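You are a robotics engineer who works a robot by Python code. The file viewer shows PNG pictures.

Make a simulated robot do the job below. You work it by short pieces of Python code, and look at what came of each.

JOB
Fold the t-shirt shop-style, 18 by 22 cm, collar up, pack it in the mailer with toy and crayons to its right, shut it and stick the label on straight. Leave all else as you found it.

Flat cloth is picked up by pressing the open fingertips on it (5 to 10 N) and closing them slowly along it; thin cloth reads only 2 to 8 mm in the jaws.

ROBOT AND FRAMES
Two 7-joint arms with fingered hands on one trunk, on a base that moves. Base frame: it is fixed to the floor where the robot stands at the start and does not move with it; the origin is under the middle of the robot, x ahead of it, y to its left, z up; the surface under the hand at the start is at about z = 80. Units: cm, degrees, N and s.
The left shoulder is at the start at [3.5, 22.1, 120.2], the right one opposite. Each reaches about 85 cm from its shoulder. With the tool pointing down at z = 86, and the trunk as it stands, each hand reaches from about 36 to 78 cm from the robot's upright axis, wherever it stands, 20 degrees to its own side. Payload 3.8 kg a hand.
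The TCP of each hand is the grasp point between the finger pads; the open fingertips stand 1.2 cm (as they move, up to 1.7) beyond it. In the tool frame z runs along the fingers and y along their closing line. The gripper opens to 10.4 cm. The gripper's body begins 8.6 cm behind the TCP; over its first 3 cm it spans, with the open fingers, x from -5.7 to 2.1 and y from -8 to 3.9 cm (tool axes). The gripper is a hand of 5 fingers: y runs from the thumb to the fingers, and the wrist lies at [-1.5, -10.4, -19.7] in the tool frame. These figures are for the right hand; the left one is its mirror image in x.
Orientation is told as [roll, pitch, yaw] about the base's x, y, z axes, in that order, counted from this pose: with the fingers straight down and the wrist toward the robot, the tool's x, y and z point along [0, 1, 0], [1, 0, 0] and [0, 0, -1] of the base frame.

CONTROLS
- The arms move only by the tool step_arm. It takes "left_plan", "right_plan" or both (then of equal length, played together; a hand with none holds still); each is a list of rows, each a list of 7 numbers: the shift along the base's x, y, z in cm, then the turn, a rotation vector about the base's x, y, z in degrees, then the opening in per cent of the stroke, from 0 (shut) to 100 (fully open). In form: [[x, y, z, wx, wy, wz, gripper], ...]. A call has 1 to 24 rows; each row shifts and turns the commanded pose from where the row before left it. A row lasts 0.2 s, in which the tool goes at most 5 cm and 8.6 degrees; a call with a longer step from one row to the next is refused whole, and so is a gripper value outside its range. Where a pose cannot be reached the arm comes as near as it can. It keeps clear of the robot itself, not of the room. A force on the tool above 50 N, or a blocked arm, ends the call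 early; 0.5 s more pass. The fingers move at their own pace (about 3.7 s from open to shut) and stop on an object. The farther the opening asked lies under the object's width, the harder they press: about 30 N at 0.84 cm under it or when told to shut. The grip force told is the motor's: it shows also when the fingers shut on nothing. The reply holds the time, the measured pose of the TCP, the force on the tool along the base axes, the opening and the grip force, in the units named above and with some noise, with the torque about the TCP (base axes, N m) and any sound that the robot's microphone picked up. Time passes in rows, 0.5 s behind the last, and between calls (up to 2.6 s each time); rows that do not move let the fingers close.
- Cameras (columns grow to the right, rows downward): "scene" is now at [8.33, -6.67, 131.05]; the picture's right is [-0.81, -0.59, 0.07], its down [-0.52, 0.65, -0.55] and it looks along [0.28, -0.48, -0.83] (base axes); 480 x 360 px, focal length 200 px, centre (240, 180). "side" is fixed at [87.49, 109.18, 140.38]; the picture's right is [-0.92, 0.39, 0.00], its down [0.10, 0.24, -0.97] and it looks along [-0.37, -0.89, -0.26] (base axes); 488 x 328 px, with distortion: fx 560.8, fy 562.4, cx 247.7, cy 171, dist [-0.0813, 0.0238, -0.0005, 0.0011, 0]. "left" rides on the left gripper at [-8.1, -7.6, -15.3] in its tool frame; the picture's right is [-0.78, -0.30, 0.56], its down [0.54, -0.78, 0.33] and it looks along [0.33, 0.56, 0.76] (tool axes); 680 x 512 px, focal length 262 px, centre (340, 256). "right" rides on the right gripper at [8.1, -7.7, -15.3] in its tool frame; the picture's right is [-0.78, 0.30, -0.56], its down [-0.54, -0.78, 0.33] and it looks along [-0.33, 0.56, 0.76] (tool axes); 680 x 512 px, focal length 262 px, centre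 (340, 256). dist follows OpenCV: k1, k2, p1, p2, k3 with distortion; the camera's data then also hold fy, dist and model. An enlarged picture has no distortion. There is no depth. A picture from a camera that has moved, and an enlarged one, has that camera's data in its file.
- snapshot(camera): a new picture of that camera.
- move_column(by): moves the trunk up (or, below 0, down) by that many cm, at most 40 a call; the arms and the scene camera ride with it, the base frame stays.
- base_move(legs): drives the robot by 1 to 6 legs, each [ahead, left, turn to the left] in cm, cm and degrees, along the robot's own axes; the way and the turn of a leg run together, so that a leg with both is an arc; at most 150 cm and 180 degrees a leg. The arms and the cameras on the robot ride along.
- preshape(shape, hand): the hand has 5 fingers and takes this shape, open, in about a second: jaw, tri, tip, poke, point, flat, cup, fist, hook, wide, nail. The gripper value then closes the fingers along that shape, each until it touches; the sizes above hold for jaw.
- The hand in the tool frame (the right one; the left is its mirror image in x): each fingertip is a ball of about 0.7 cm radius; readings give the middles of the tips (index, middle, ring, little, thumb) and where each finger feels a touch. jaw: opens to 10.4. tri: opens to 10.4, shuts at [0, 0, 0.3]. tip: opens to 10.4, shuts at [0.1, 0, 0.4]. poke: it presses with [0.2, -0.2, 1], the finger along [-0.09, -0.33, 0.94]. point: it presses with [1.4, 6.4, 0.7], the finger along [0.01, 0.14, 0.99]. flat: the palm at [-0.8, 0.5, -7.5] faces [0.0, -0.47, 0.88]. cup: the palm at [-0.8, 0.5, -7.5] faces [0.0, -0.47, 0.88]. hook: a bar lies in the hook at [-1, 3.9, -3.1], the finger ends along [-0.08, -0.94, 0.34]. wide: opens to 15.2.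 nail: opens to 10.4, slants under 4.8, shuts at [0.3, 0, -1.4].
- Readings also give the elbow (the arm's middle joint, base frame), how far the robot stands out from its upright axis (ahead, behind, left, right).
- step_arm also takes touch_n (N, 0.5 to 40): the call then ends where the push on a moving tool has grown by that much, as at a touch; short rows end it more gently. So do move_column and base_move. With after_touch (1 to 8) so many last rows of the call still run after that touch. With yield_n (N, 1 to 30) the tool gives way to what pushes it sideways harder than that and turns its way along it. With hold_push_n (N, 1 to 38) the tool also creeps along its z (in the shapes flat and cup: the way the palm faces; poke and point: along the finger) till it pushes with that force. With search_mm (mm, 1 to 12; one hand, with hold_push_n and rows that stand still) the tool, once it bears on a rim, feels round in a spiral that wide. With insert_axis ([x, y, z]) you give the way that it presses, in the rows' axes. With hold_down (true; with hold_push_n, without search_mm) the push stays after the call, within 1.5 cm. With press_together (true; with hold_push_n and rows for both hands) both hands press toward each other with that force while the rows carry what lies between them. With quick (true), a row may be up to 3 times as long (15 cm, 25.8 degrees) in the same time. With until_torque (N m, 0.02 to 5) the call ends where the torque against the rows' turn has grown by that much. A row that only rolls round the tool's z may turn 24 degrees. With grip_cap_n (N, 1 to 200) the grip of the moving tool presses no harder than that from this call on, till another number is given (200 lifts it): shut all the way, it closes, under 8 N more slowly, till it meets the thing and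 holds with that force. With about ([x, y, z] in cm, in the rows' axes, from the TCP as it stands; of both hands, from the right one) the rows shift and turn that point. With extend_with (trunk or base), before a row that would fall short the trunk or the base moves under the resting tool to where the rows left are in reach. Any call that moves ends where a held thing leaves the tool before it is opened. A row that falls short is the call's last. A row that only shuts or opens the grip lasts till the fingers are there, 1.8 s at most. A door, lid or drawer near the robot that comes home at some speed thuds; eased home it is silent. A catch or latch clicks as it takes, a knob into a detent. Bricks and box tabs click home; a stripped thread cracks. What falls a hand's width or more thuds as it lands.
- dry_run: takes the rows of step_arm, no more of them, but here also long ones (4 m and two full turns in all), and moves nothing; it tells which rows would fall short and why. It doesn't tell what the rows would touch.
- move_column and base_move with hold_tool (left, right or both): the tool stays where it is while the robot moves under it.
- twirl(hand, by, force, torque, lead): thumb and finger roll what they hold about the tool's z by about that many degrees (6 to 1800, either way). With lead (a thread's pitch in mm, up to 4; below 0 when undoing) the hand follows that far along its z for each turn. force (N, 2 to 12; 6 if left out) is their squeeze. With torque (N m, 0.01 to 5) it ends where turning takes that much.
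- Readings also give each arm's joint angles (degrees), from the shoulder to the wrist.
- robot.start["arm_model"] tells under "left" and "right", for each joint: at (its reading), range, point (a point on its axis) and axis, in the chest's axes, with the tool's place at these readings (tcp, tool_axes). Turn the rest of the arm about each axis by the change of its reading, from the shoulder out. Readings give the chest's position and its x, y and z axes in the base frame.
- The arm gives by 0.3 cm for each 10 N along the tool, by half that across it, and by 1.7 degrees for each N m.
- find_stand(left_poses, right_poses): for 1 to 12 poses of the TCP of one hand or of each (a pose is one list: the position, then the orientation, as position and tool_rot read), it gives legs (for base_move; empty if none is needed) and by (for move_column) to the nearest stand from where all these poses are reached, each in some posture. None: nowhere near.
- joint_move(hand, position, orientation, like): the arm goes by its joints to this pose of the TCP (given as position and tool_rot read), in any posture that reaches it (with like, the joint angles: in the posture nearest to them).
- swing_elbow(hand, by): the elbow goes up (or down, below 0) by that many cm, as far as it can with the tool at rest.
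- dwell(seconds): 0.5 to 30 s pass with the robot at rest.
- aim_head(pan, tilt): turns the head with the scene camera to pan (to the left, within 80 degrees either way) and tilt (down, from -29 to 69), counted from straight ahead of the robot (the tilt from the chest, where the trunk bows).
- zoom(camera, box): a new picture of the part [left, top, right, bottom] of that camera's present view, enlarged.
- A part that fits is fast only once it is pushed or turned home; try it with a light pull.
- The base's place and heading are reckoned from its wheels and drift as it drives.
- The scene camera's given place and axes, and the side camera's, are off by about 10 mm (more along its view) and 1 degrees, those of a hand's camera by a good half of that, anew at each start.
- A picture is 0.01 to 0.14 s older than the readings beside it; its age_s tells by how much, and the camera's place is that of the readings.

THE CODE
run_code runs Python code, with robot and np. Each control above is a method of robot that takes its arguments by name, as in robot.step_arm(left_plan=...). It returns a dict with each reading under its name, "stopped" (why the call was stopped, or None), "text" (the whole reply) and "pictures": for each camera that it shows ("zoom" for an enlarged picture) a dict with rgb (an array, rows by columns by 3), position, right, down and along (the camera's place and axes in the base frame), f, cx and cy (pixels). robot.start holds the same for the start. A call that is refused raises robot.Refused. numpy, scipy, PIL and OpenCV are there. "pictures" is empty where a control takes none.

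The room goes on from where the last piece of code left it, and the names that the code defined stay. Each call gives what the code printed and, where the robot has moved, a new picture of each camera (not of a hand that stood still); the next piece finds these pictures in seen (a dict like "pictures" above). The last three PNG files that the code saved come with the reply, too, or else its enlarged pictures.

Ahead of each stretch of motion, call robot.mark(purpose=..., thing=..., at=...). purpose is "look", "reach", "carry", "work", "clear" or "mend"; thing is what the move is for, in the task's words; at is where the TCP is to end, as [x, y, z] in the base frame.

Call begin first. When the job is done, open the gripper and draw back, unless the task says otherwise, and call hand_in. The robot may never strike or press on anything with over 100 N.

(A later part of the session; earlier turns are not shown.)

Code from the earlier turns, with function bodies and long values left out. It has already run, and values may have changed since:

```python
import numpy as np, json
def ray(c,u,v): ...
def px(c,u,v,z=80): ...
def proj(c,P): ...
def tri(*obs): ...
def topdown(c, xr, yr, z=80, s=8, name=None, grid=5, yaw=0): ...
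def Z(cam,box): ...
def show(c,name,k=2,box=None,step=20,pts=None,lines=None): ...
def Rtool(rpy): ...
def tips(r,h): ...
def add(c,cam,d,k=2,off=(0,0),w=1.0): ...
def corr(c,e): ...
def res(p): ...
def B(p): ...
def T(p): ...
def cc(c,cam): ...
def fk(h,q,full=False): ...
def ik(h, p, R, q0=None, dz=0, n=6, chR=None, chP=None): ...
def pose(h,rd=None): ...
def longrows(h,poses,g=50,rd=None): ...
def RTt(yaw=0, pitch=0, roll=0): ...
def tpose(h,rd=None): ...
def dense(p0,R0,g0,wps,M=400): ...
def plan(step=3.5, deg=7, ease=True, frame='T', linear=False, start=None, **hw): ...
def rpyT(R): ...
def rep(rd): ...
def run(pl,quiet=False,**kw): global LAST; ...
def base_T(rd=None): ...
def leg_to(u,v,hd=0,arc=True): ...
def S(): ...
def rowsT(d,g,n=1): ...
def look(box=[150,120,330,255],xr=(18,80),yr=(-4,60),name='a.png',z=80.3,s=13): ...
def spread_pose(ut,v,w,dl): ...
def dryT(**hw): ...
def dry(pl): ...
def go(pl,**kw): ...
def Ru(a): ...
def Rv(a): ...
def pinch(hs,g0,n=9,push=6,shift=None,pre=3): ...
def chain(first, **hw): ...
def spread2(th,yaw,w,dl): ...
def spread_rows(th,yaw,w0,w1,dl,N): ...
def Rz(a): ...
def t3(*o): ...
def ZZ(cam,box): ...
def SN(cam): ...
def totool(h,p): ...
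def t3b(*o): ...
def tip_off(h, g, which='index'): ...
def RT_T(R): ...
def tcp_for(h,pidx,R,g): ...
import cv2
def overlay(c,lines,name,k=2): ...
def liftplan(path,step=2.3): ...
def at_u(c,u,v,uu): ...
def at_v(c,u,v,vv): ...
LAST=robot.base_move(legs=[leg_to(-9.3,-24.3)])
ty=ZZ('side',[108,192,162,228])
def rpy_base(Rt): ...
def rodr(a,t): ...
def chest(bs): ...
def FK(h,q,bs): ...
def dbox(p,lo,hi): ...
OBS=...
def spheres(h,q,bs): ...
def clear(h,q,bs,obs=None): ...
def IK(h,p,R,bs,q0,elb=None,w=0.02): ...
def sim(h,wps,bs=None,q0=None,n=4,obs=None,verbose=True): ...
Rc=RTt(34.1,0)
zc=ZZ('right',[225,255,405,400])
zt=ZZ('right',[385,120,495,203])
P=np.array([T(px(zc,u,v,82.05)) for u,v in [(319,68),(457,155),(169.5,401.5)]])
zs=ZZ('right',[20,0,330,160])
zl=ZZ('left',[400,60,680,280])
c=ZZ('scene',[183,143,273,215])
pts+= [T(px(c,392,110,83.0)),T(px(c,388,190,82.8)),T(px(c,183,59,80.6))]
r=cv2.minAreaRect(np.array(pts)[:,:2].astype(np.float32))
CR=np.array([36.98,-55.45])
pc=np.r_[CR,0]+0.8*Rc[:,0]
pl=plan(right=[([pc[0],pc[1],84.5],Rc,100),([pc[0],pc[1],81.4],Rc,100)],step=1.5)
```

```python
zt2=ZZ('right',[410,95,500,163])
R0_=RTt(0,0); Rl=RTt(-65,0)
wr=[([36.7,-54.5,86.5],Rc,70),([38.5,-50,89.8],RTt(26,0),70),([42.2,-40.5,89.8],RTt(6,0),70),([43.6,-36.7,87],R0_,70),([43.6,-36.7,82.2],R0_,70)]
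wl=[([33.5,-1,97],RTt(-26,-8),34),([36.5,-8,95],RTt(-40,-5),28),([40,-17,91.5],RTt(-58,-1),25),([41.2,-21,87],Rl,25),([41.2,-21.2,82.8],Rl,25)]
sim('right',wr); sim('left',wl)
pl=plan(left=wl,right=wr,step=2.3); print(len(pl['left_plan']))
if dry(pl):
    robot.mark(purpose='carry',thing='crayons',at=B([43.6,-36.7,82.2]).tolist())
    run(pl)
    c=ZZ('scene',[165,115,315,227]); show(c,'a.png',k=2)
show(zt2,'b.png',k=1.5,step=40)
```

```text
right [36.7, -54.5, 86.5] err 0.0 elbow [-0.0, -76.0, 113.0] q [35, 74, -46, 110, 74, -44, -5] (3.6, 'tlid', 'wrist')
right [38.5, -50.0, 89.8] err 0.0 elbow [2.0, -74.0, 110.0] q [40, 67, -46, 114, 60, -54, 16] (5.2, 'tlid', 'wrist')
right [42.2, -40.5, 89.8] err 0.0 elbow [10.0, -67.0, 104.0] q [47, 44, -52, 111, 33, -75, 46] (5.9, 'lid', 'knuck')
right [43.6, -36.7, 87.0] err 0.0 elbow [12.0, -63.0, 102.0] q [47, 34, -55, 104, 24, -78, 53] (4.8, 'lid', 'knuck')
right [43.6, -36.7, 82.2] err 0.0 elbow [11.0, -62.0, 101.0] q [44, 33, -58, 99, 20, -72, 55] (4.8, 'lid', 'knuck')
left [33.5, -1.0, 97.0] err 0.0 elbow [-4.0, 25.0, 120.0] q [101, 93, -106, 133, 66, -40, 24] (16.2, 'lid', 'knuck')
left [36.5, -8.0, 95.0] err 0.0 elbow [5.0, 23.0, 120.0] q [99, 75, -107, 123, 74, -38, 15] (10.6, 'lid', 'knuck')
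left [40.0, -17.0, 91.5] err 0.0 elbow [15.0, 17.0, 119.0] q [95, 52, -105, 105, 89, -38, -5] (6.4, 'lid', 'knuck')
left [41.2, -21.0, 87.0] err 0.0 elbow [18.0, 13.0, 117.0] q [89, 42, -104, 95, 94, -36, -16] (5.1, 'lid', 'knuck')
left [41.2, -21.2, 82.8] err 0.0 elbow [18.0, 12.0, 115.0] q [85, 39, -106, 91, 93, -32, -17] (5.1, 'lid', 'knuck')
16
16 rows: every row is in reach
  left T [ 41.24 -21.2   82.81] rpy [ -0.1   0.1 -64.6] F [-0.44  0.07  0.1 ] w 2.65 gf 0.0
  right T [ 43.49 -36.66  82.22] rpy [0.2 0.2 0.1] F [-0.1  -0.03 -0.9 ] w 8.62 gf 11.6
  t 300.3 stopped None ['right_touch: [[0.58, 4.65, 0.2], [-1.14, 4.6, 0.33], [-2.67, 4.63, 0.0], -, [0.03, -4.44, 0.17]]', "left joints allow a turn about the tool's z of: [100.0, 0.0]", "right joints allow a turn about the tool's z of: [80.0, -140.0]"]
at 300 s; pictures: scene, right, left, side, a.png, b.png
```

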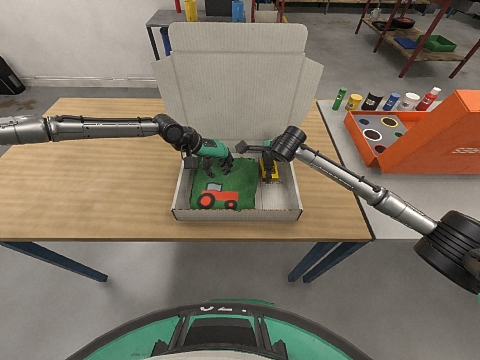

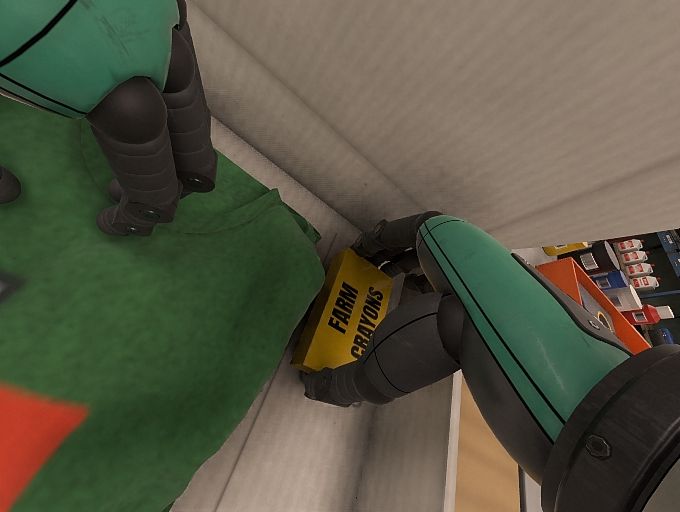

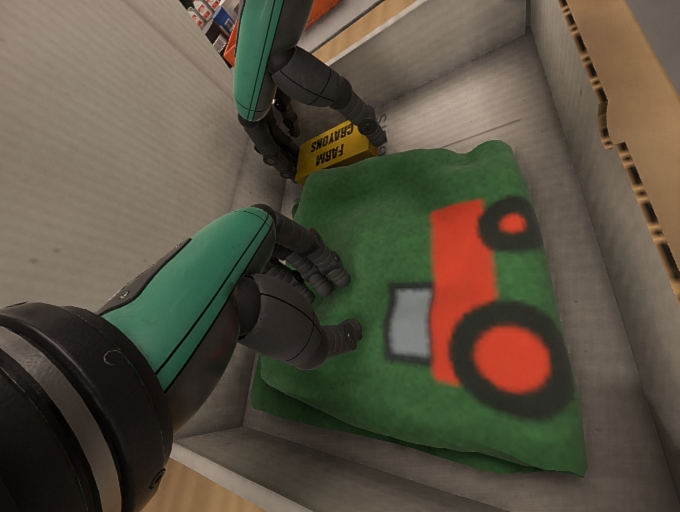

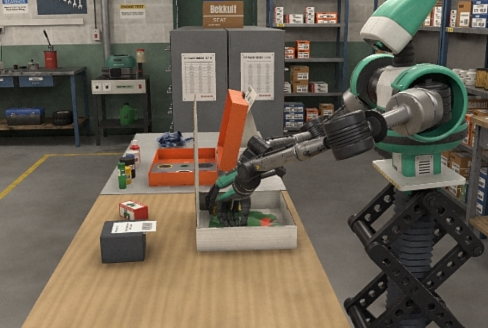

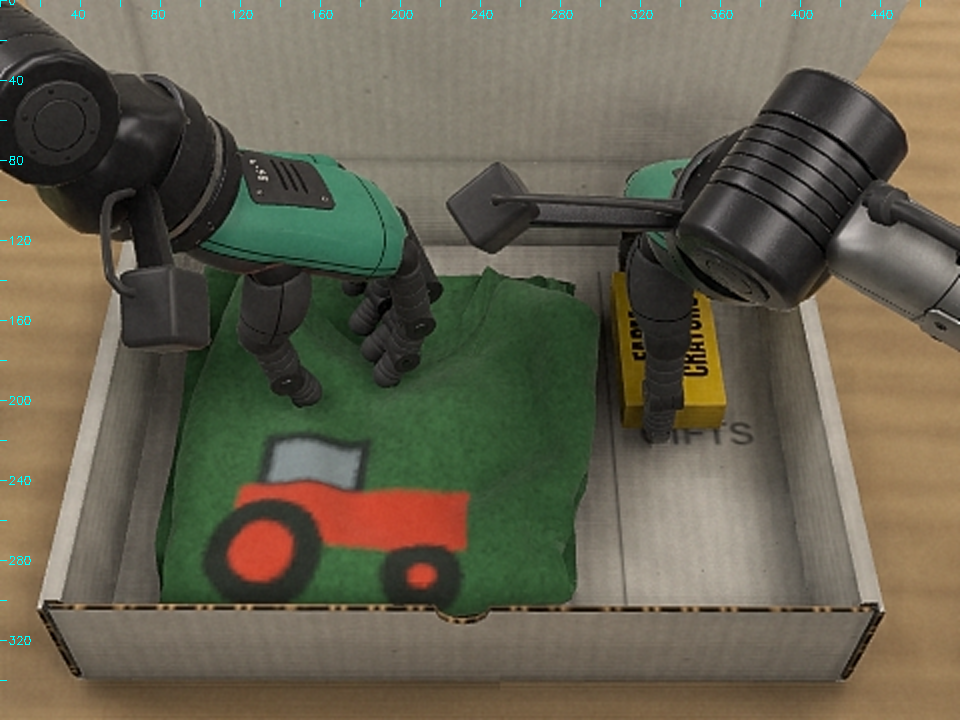

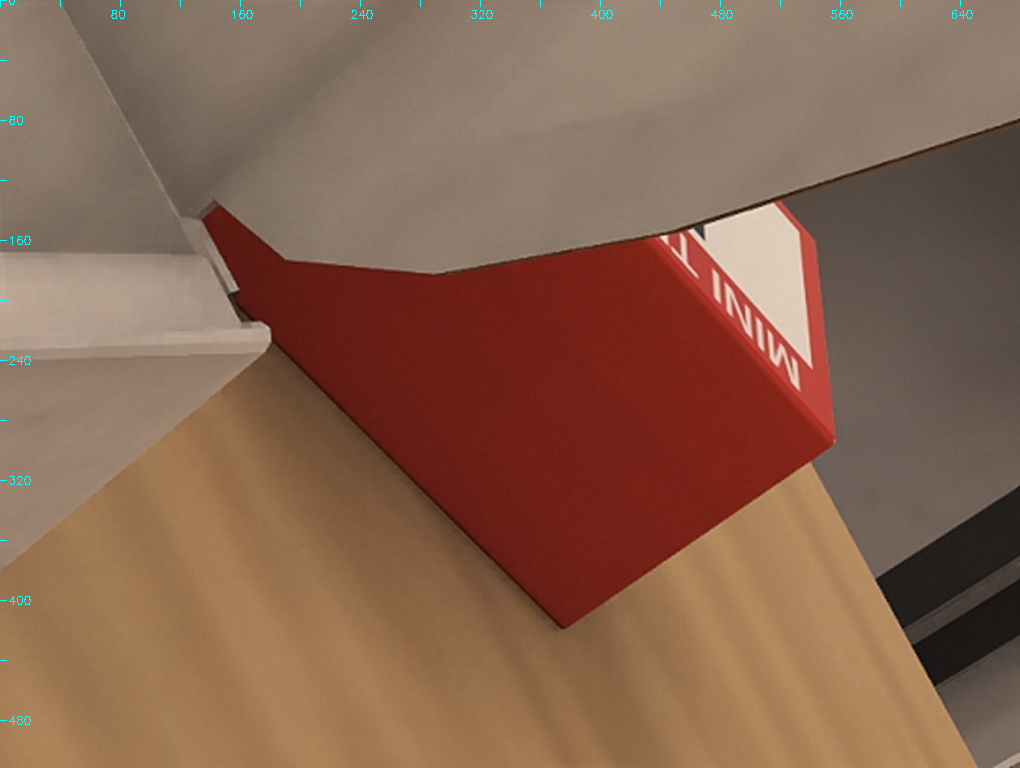

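```python
robot.mark(purpose='work',thing='t-shirt',at=B([42.3,-33.0,82.1]).tolist())
rl=rowsT([0,0,-0.45],25,1)+rowsT([0,0,-0.35],25,1)+rowsT([0,0,0],25,8)
rr=rowsT([-0.4,0,-0.1],70,1)+rowsT([-0.6,0.2,0],70,1)+rowsT([-0.2,0.6,0],70,1)+rowsT([0,0.8,0],70,2)+rowsT([0,0.7,0],70,1)+rowsT([0,0.4,0],70,1)+rowsT([0,0.2,0],70,1)+rowsT([0,0,0],70,2)
go({'left_plan':rl,'right_plan':rr})
c=ZZ('scene',[165,115,315,227]); show(c,'a.png',k=2)
c2=ZZ('side',[185,160,315,265]); show(c2,'b.png',k=2)
```

```text
10 rows: every row is in reach
  left T [ 41.26 -21.2   82.04] rpy [ -0.1   0.1 -64.6] F [-0.66  0.41  2.1 ] w 2.62 gf 0.1
  right T [ 42.39 -33.83  82.09] rpy [0.2 0.2 0.1] F [ 0.31 -0.63 -0.8 ] w 8.66 gf 12.2
  t 302.8 stopped None ['right_touch: [[0.58, 4.57, 0.12], [-1.15, 4.62, 0.39], [-2.79, 4.64, 0.01], -, [0.02, -4.38, 0.01]]', "left joints allow a turn about the tool's z of: [90.0, 0.0]", "right joints allow a turn about the tool's z of: [90.0, -150.0]"]
at 303 s; pictures: scene, right, left, side, a.png, b.png
```

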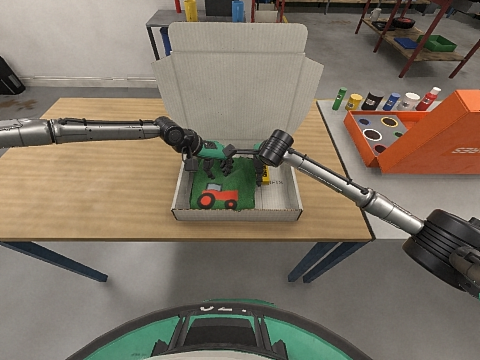

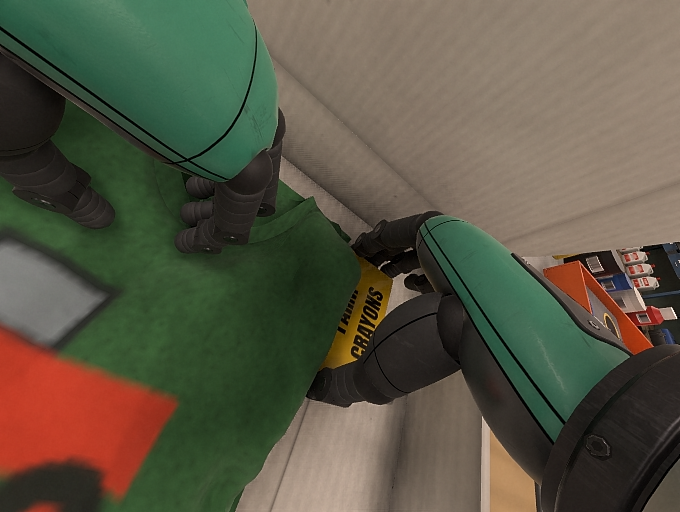

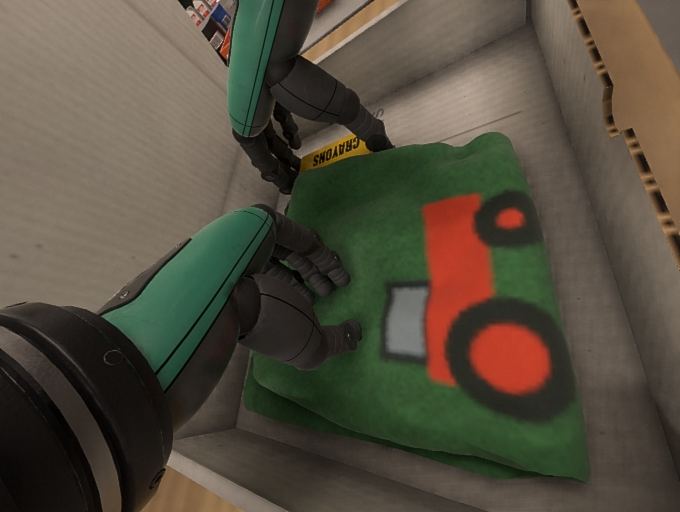

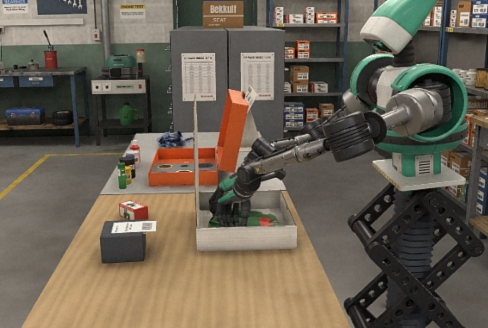

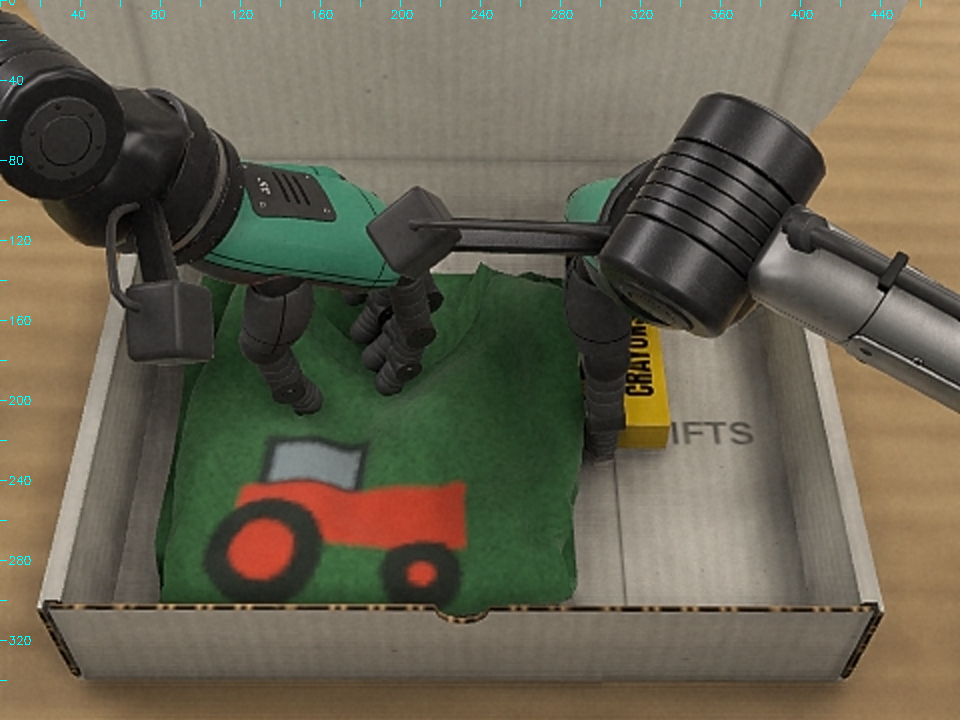

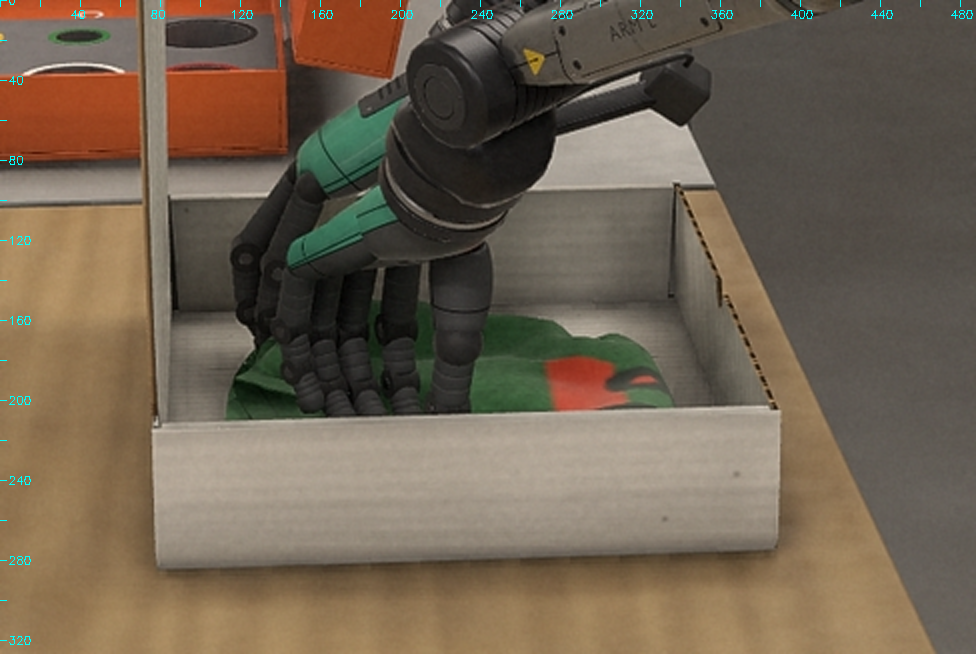

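```python
print(LAST['text'])
SL,_=spheres('left',LAST['left_joint angles'],(*base_T(),0)); SR,NR=spheres('right',LAST['right_joint angles'],(*base_T(),0))
D=np.linalg.norm(SL[:,None,:3]-SR[None,:,:3],axis=2)-SL[:,3][:,None]-SR[:,3][None]; i,j=np.unravel_index(D.argmin(),D.shape); print(D.min(),NR[i],NR[j])
z1=ZZ('left',[240,100,460,265]); show(z1,'a.png',k=1.5,step=40)
```

```text
t: 302.8
left_position: [32.63, -32.97, 82.04]
left_tool_rot: [-0.1, 0.1, -82.7]
left_ft_force: [-0.5, 0.6, 2.1]
left_mean force: [-0.42, 0.52, 1.93]
left_torque: [-0.01, -0.06, 0.01]
left_grip_width: 2.62
left_grip_force: 0.1
left_shape: jaw
left_fingertips: [[-0.63, 2.07, 0.33], [1.09, 1.98, 0.28], [2.83, 1.95, -0.03], [4.34, 2.33, -1.16], [0.0, -2.14, 0.24]]
left_joint angles: [86.0, 38.4, -108.3, 89.9, 93.9, -30.2, -17.4]
left_elbow: [21.38, 5.3, 115.4]
right_position: [29.78, -45.33, 82.09]
right_tool_rot: [0.2, 0.2, -18.0]
right_ft_force: [0.1, -0.7, -0.8]
right_mean force: [0.12, -0.72, -0.8]
right_torque: [0.07, 0.02, 0.06]
right_grip_width: 8.66
right_grip_force: 12.2
right_shape: jaw
right_fingertips: [[0.51, 5.1, 0.38], [-1.14, 5.08, 0.44], [-2.83, 5.05, 0.0], [-4.29, 4.67, -1.34], [-0.09, -4.85, 0.3]]
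right_touch: [[0.58, 4.57, 0.12], [-1.15, 4.62, 0.39], [-2.79, 4.64, 0.01], -, [0.02, -4.38, 0.01]]
right_joint angles: [44.3, 30.5, -59.8, 100.1, 18.1, -74.3, 57.4]
right_elbow: [-8.29, -61.39, 100.58]
left joints allow a turn about the tool's z of: [90.0, 0.0]
right joints allow a turn about the tool's z of: [90.0, -150.0]
trunk travel left (down, up): [-27.6, 18.0]
robot x, y, heading: [-17.18, -21.7, -19.1]
stands out: [60.0, 39.0, 46.0, 42.0]
chest position: [-17.62, -21.45, 120.47]
chest axes: [[0.9415, -0.3258, -0.0866], [0.327, 0.945, 0.0], [0.0818, -0.0283, 0.9962]]
head pan, tilt: [-0.1, 48.0]
4.173705966800922 cam cam
at 303 s; pictures: a.png
```

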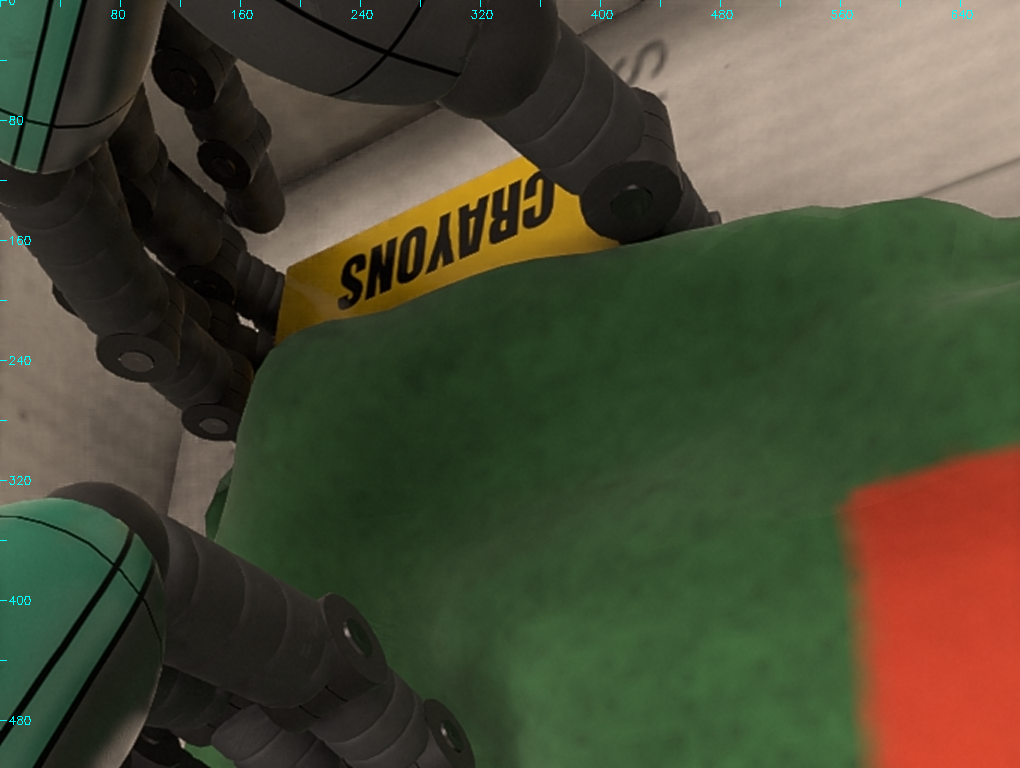

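```python
print(rowsT([0,0.8,0],70,2))
rr=rowsT([0,0.5,0.25],70,1)+rowsT([0,0.5,0.25],70,1)+rowsT([0,0.2,0.1],70,1)
go({'right_plan':rr})
p=tpose('right')[0]
robot.mark(purpose='carry',thing='crayons',at=B([43.8,-36.6,81.7]).tolist())
go(plan(right=[([42.6,-35.2,82.5],R0_,70),([43.8,-36.6,82.1],R0_,70)],step=1.2))
go({'right_plan':rowsT([0,0,-0.8],70,4)},touch_n=2)
c=ZZ('scene',[165,115,315,227]); show(c,'a.png',k=2)
c2=ZZ('side',[185,160,315,265]); show(c2,'b.png',k=2)
```

```text
[[0.12427057185229273, 0.3802062926511135, 0.0, 0.0, 0.0, 0.0, 70.0], [0.12427057185229273, 0.3802062926511135, 0.0, 0.0, 0.0, 0.0, 70.0]]
3 rows: every row is in reach
  left T [ 41.28 -21.19  82.05] rpy [ -0.1   0.1 -64.6] F [-0.16  0.16  1.6 ] w 2.81 gf 0.0
  right T [ 42.32 -32.57  82.68] rpy [0.2 0.2 0.1] F [ 0.03 -0.41 -1.1 ] w 8.6 gf 12.3
  t 303.8 stopped None ['right_touch: [[0.64, 4.57, 0.07], [-1.08, 4.59, 0.39], [-2.81, 4.63, 0.02], -, [-0.01, -4.46, 0.14]]', "right joints allow a turn about the tool's z of: [80.0, -150.0]"]
5 rows: every row is in reach
  left T [ 41.27 -21.21  82.01] rpy [ -0.2   0.1 -64.6] F [-0.44  0.07  1.1 ] w 1.73 gf 1.5
  right T [ 43.86 -36.59  82.17] rpy [-0.2 -0.2  0.2] F [ 0.13 -0.06 -1.  ] w 8.59 gf 12.0
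  t 305.2 stopped None ['right_touch: [[0.7, 4.59, 0.07], [-1.06, 4.64, 0.44], [-2.75, 4.56, 0.05], -, [-0.02, -4.39, 0.09]]', "right joints allow a turn about the tool's z of: [80.0, -140.0]"]
4 rows: every row is in reach
  left T [ 41.27 -21.22  82.04] rpy [ -0.2   0.1 -64.6] F [-0.35 -0.22  1.1 ] w 1.63 gf 1.1
  right T [ 43.91 -36.59  81.72] rpy [-0.3 -0.2  0.2] F [ 0.12 -0.38 -0.3 ] w 8.57 gf 11.7
  t 306.5 stopped stopped in row 4 (right hand): the force on the tool changed by as much as was asked; the commanded pose now lies on the row's line, as far along as the tool got ['right_touch: [[0.61, 4.59, 0.14], [-1.13, 4.64, 0.39], [-2.79, 4.63, -0.04], -, [0.06, -4.37, 0.09]]', "right joints allow a turn about the tool's z of: [130.0, -140.0]", "stopped in row 4 (right hand): the force on the tool changed by as much as was asked; the commanded pose now lies on the row's line, as far along as the tool got"]
at 307 s; pictures: scene, right, left, side, a.png, b.png
```

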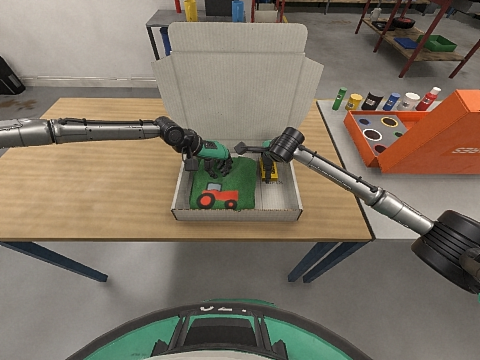

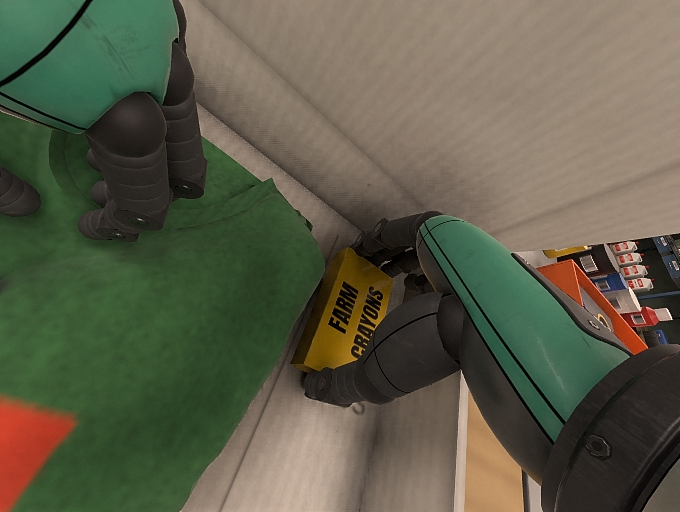

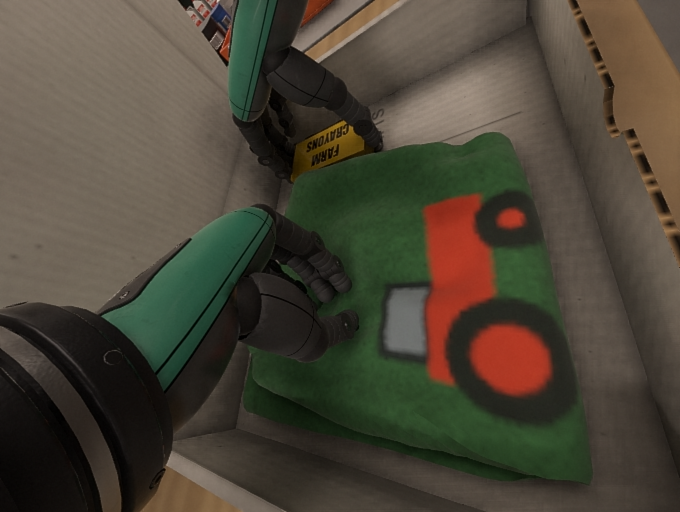

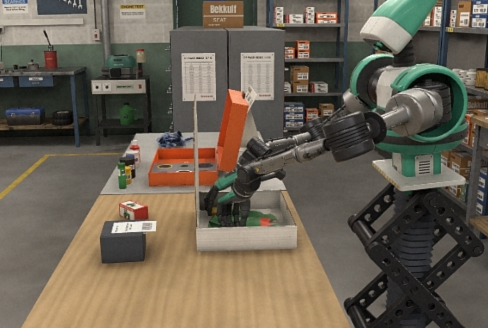

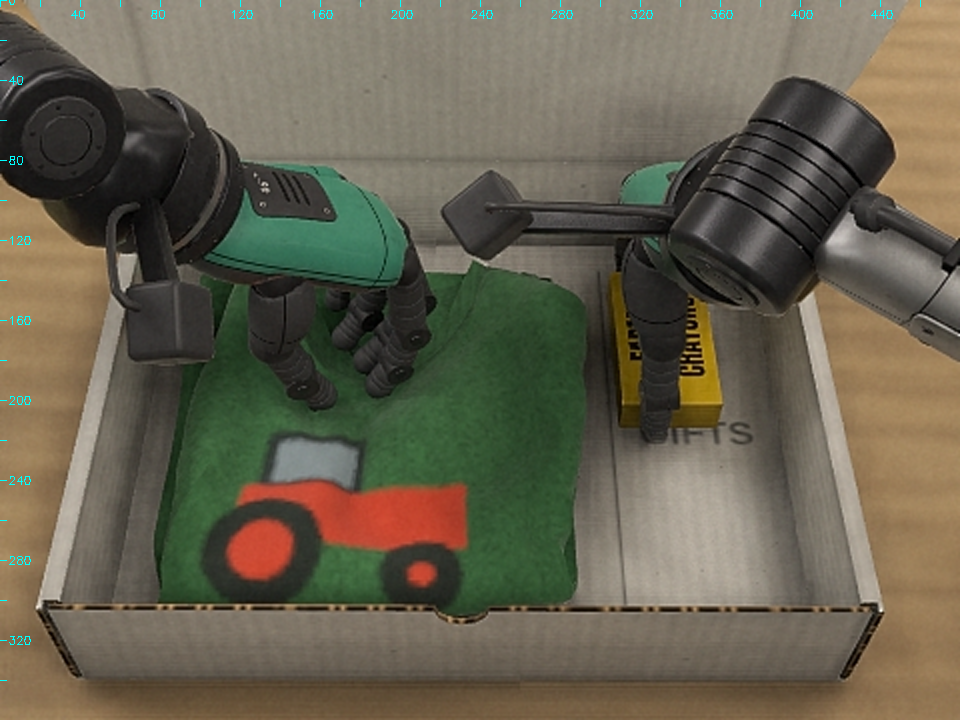

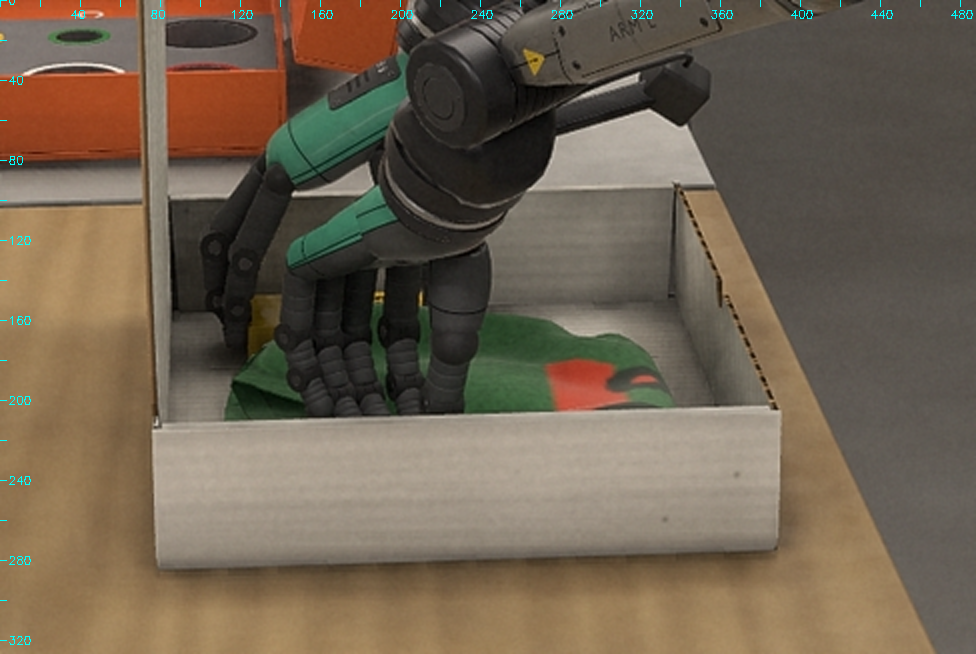

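```python
lidc=ZZ('scene',[140,10,340,160])
sl=ZZ('side',[165,85,235,175]); show(sl,'a.png',k=2.5); show(lidc,'b.png',k=2.5)
print('toy',np.round(T(px(zt2,376,419,79.7)),2),t3((zt2,557,293),(ty,216,72.5)),t3((zt2,544,160),(ty,99,104.5)))
```

```text
toy [ 74.53 -44.26  79.7 ] (array([ 74.37, -44.2 ,  83.73]), array([0.15, 0.15])) (array([ 78.07, -41.02,  83.73]), array([0.19, 0.19]))
at 307 s; pictures: a.png, b.png
```

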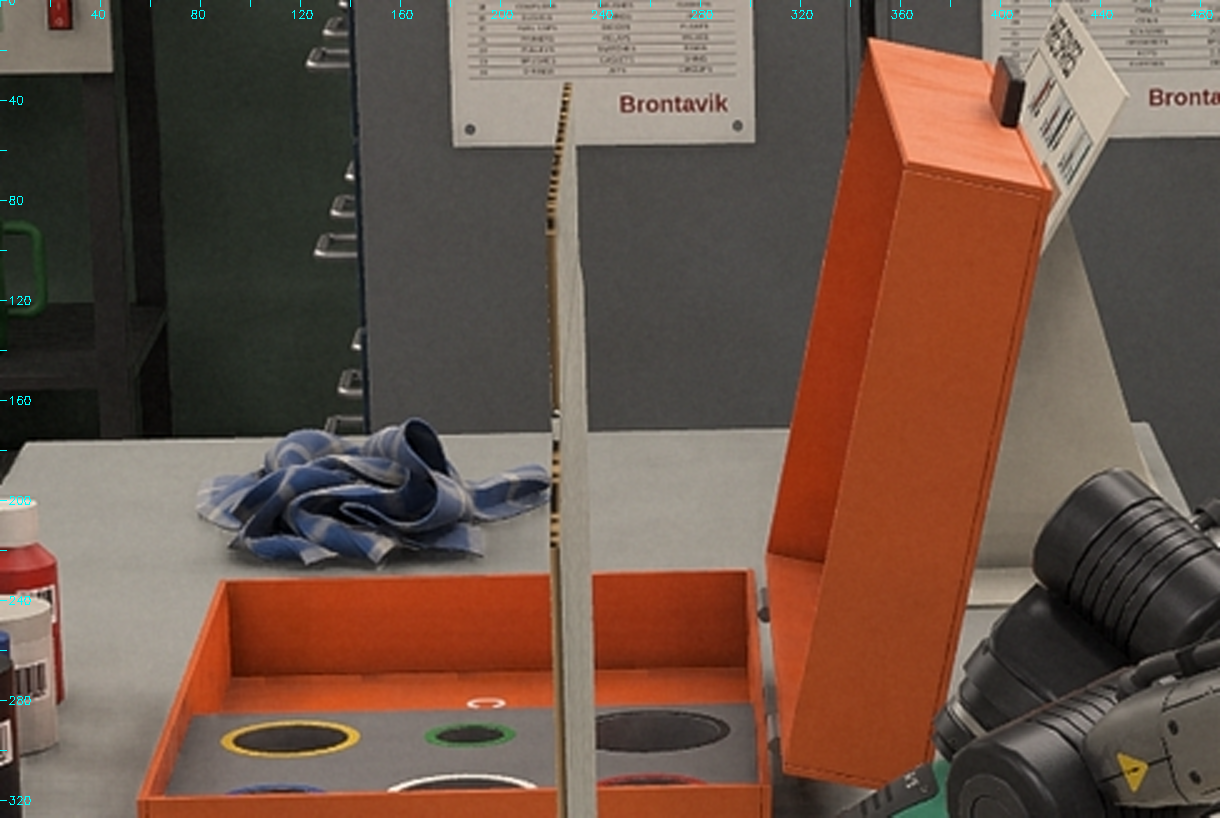

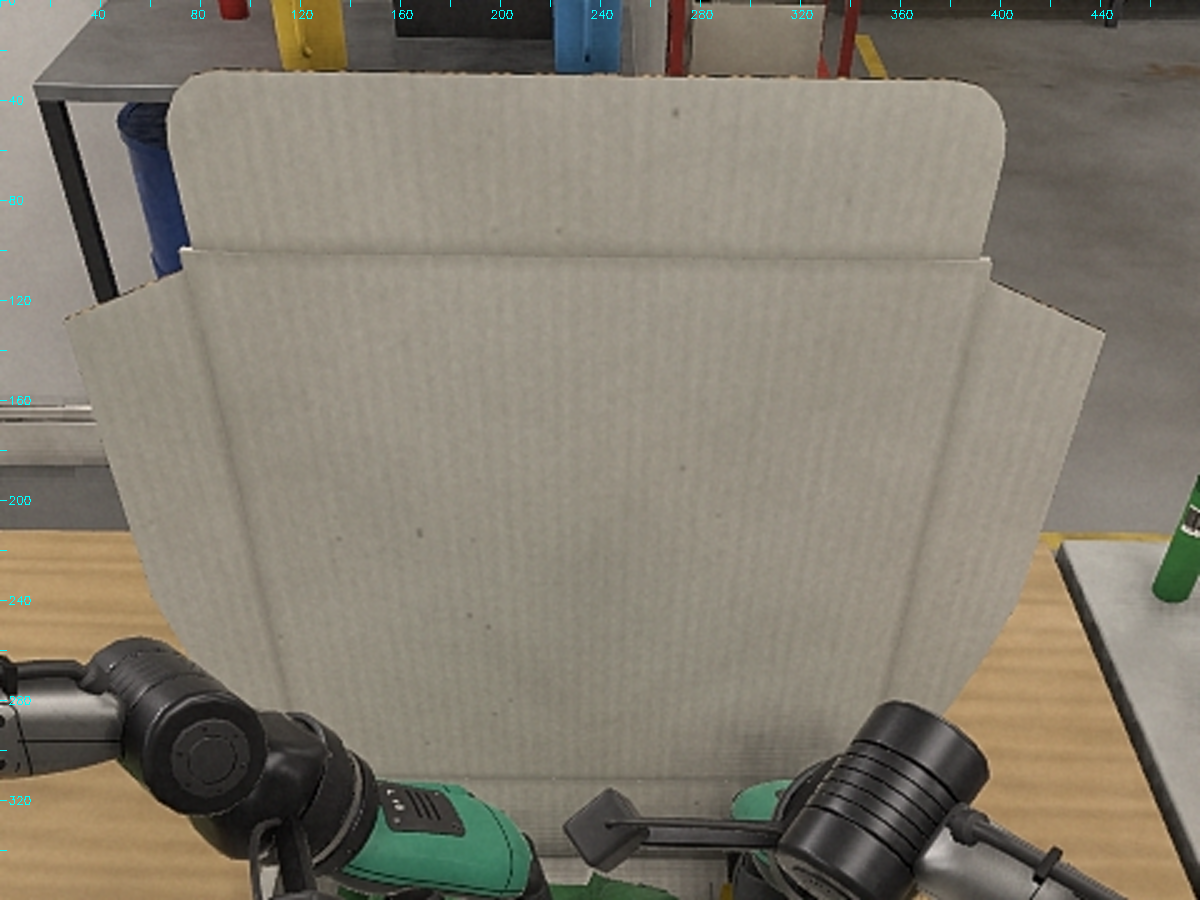

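```python
print('wingL top',t3((sl,221.5,218),(lidc,26.5,127.5)))
print('wingR top',t3((sl,232,106),(lidc,441.5,132.5)))
print('lidL',t3((sl,222,165),(lidc,73,99.5)))
print('flapTL',t3((sl,220,72),(lidc,84,28.5)),'flapTR',t3((sl,227,34),(lidc,382,32)))
for n,(u,v) in dict(wingL_top=(26.5,127.5),wingR_top=(441.5,132.5),lidL=(73,99.5),lidR=(395.5,103.5),creaseR=(385,143),creaseL=(82,139)).items(): print(n,at_u(lidc,u,v,53.2))
print('hinge L side',at_v(c2,78,213,-10.3))
```

```text
wingL top (array([ 52.87,  -6.3 , 109.84]), array([0.1, 0.1]))
wingR top (array([ 52.7 , -48.23, 110.18]), array([0.24, 0.24]))
lidL (array([ 52.87, -11.65, 112.43]), array([0.09, 0.09]))
flapTL (array([ 52.79, -14.16, 118.32]), array([0.21, 0.21])) flapTR (array([ 52.9 , -40.17, 117.93]), array([0.15, 0.15]))
wingL_top [ 53.2   -6.21 109.82]
wingR_top [ 53.2  -48.43 109.71]
lidL [ 53.2  -11.57 112.4 ]
lidR [ 53.2  -42.99 112.34]
creaseR [ 53.2  -42.9  108.64]
creaseL [ 53.2  -11.53 108.76]
hinge L side [ 52.76 -10.3   86.22]
at 307 s; pictures: none, as the robot has not moved
```

```python
CW={'right':np.array([52.85,-42.85,0]),'left':np.array([52.85,-11.6,0])}; SG={'right':-1,'left':1}
def wdir(h,th): t=np.radians(th); return np.array([-np.sin(t),SG[h]*np.cos(t),0])
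def wnor(h,th): t=np.radians(th); return np.array([np.cos(t),SG[h]*np.sin(t),0])
def Rwing(h,th,be=35):
    b=np.radians(be); y=wnor(h,th); z=-wdir(h,th)*np.sin(b)-np.array([0,0,np.cos(b)]); return np.array([np.cross(y,z),y,z]).T
def Pwing(h,th,r=3.8,z=108.2): return CW[h]+r*wdir(h,th)+np.array([0,0,z])
def mir(p): return [p[0],-54.45-p[1],p[2]]
wr=[([43.3,-36.8,88],R0_,97),([41,-41,98],RTt(3,-8),70),([43,-47.5,110],Rwing('right',0,22),45),([48.5,-49.5,113.8],Rwing('right',0,33),35),([52.85,-49.6,112.6],Rwing('right',0),35)]
wl=[([41,-20.8,88],Rl,20),([40,-14.5,98],RTt(-40,-8),28),([43,-7,110],Rwing('left',8,20),35),(mir([48.5,-49.5,113.8]),Rwing('left',0,33),35),(mir([52.85,-49.6,112.6]),Rwing('left',0),35)]
OB2={k:v for k,v in OBS.items()}
for h,w in (('right',wr),('left',wl)):
    sim(h,w+[(Pwing(h,t),Rwing(h,t)) for t in (0,30,60,80)],obs=OB2)
print(dryT(left=[(w[0],w[1]) for w in wl]+[(Pwing('left',t),Rwing('left',t)) for t in (0,30,60,80)],right=[(w[0],w[1]) for w in wr]+[(Pwing('right',t),Rwing('right',t)) for t in (0,30,60,80)]))
```

```text
right [43.3, -36.8, 88.0] err 0.0 elbow [12.0, -63.0, 103.0] q [47, 35, -55, 105, 25, -79, 53] (4.7, 'lid', 'knuck')
right [41.0, -41.0, 98.0] err 0.0 elbow [9.0, -68.0, 106.0] q [48, 48, -47, 123, 31, -82, 52] (5.9, 'lid', 'knuck')
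right [43.0, -47.5, 110.0] err 0.0 elbow [9.0, -71.0, 110.0] q [54, 53, -26, 110, 67, -82, 43] (6.3, 'lid', 'knuck')
right [48.5, -49.5, 113.8] err 0.0 elbow [12.0, -69.0, 111.0] q [61, 46, -24, 92, 74, -81, 35] (5.5, 'tlid', 'fore')
right [52.8, -49.6, 112.6] err 0.0 elbow [14.0, -66.0, 111.0] q [65, 41, -26, 80, 72, -78, 29] (4.3, 'tlid', 'fore')
right [52.8, -46.6, 108.2] err 0.0 elbow [14.0, -66.0, 109.0] q [59, 40, -28, 83, 69, -73, 32] (0.3, 'lid', 'knuck')
right [51.0, -46.1, 108.2] err 0.0 elbow [12.0, -67.0, 107.0] q [52, 42, -29, 105, 41, -79, 75] (0.3, 'lid', 'knuck')
right [49.6, -44.8, 108.2] err 0.0 elbow [15.0, -63.0, 106.0] q [56, 33, -38, 110, 16, -102, 105] (1.4, 'lid', 'knuck')
right [49.1, -43.5, 108.2] err 0.0 elbow [18.0, -63.0, 115.0] q [80, 34, -68, 103, 29, -113, 137] (4.0, 'lid', 'knuck')
left [41.0, -20.8, 88.0] err 0.0 elbow [18.0, 13.0, 118.0] q [92, 42, -107, 96, 95, -36, -15] (5.1, 'lid', 'knuck')
left [40.0, -14.5, 98.0] err 0.0 elbow [11.0, 21.0, 121.0] q [101, 63, -104, 118, 70, -39, 27] (5.7, 'lid', 'knuck')
left [43.0, -7.0, 110.0] err 0.0 elbow [8.0, 22.0, 124.0] q [112, 68, -96, 115, 77, -62, 68] (6.4, 'lid', 'knuck')
left [48.5, -5.0, 113.8] err 0.0 elbow [9.0, 21.0, 123.0] q [107, 66, -90, 96, 100, -53, 42] (6.3, 'lid', 'knuck')
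left [52.8, -4.9, 112.6] err 0.0 elbow [12.0, 19.0, 123.0] q [104, 59, -90, 84, 105, -50, 35] (5.8, 'lid', 'knuck')
left [52.8, -7.8, 108.2] err 0.0 elbow [13.0, 19.0, 122.0] q [101, 58, -92, 87, 100, -44, 40] (0.6, 'lid', 'knuck')
left [51.0, -8.3, 108.2] err 0.0 elbow [12.0, 20.0, 123.0] q [104, 60, -96, 108, 58, -56, 102] (0.6, 'lid', 'knuck')
left [49.6, -9.7, 108.2] err 0.0 elbow [16.0, 15.0, 124.0] q [105, 48, -96, 111, 48, -86, 138] (1.6, 'lid', 'knuck')
left [49.1, -10.9, 108.2] err 0.0 elbow [20.0, 10.0, 124.0] q [105, 35, -96, 102, 51, -104, 154] (4.0, 'lid', 'knuck')
every row is in reach
at 307 s; pictures: scene, side
```

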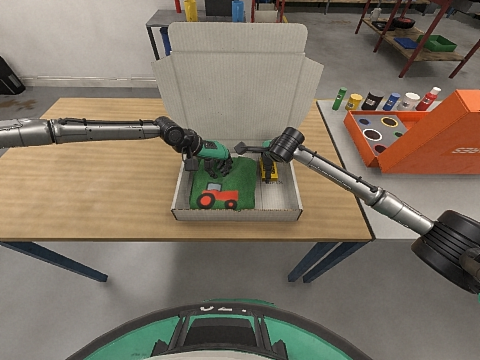

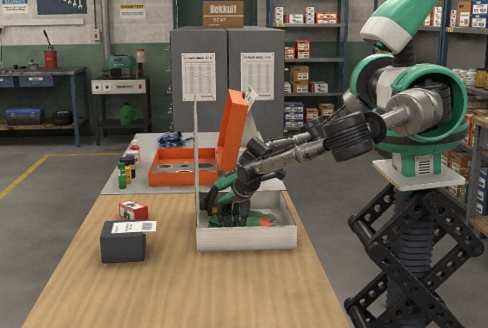

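```python
robot.mark(purpose='clear',thing='crayons',at=B([43.3,-36.8,88]).tolist())
first={'left_plan':rowsT([0,0,0],17,1),'right_plan':rowsT([0,0,0],96,1)}
p2=plan(left=wl,right=wr,step=2.8); print(len(p2['left_plan']))
# hold the right opening until the fingers are above the crayons
for r in p2['right_plan'][:4]: r[6]=96.0
for r in p2['left_plan'][:2]: r[6]=17.0
pl={k:first[k]+p2[k] for k in first}
if dry(pl):
    a={k:v[:6] for k,v in pl.items()}; b={k:v[6:] for k,v in pl.items()}
    robot.mark(purpose='reach',thing='mailer lid wings',at=B([52.85,-49.6,112.6]).tolist())
    run(pl)
    c=ZZ('scene',[165,125,315,237]); show(c,'a.png',k=2)
    sl=ZZ('side',[150,60,270,170]); show(sl,'b.png',k=2)
    print(np.round(T(np.array(LAST['right_elbow'])),1))
```

```text
19
20 rows: every row is in reach
  left T [ 52.83  -4.78 112.69] rpy [-34.9  -0.1   0.1] F [ 0.   0.  -0.5] w 3.42 gf 0.0
  right T [ 52.76 -49.6  112.62] rpy [35.1  0.2 -0.2] F [-0.1  -0.35 -0.4 ] w 3.6 gf 0.0
  t 312.6 stopped None ["left joints allow a turn about the tool's z of: [80.0, -100.0]", "right joints allow a turn about the tool's z of: [100.0, -70.0]"]
[ 14.4 -66.4 110.9]
at 313 s; pictures: scene, right, left, side, a.png, b.png
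```

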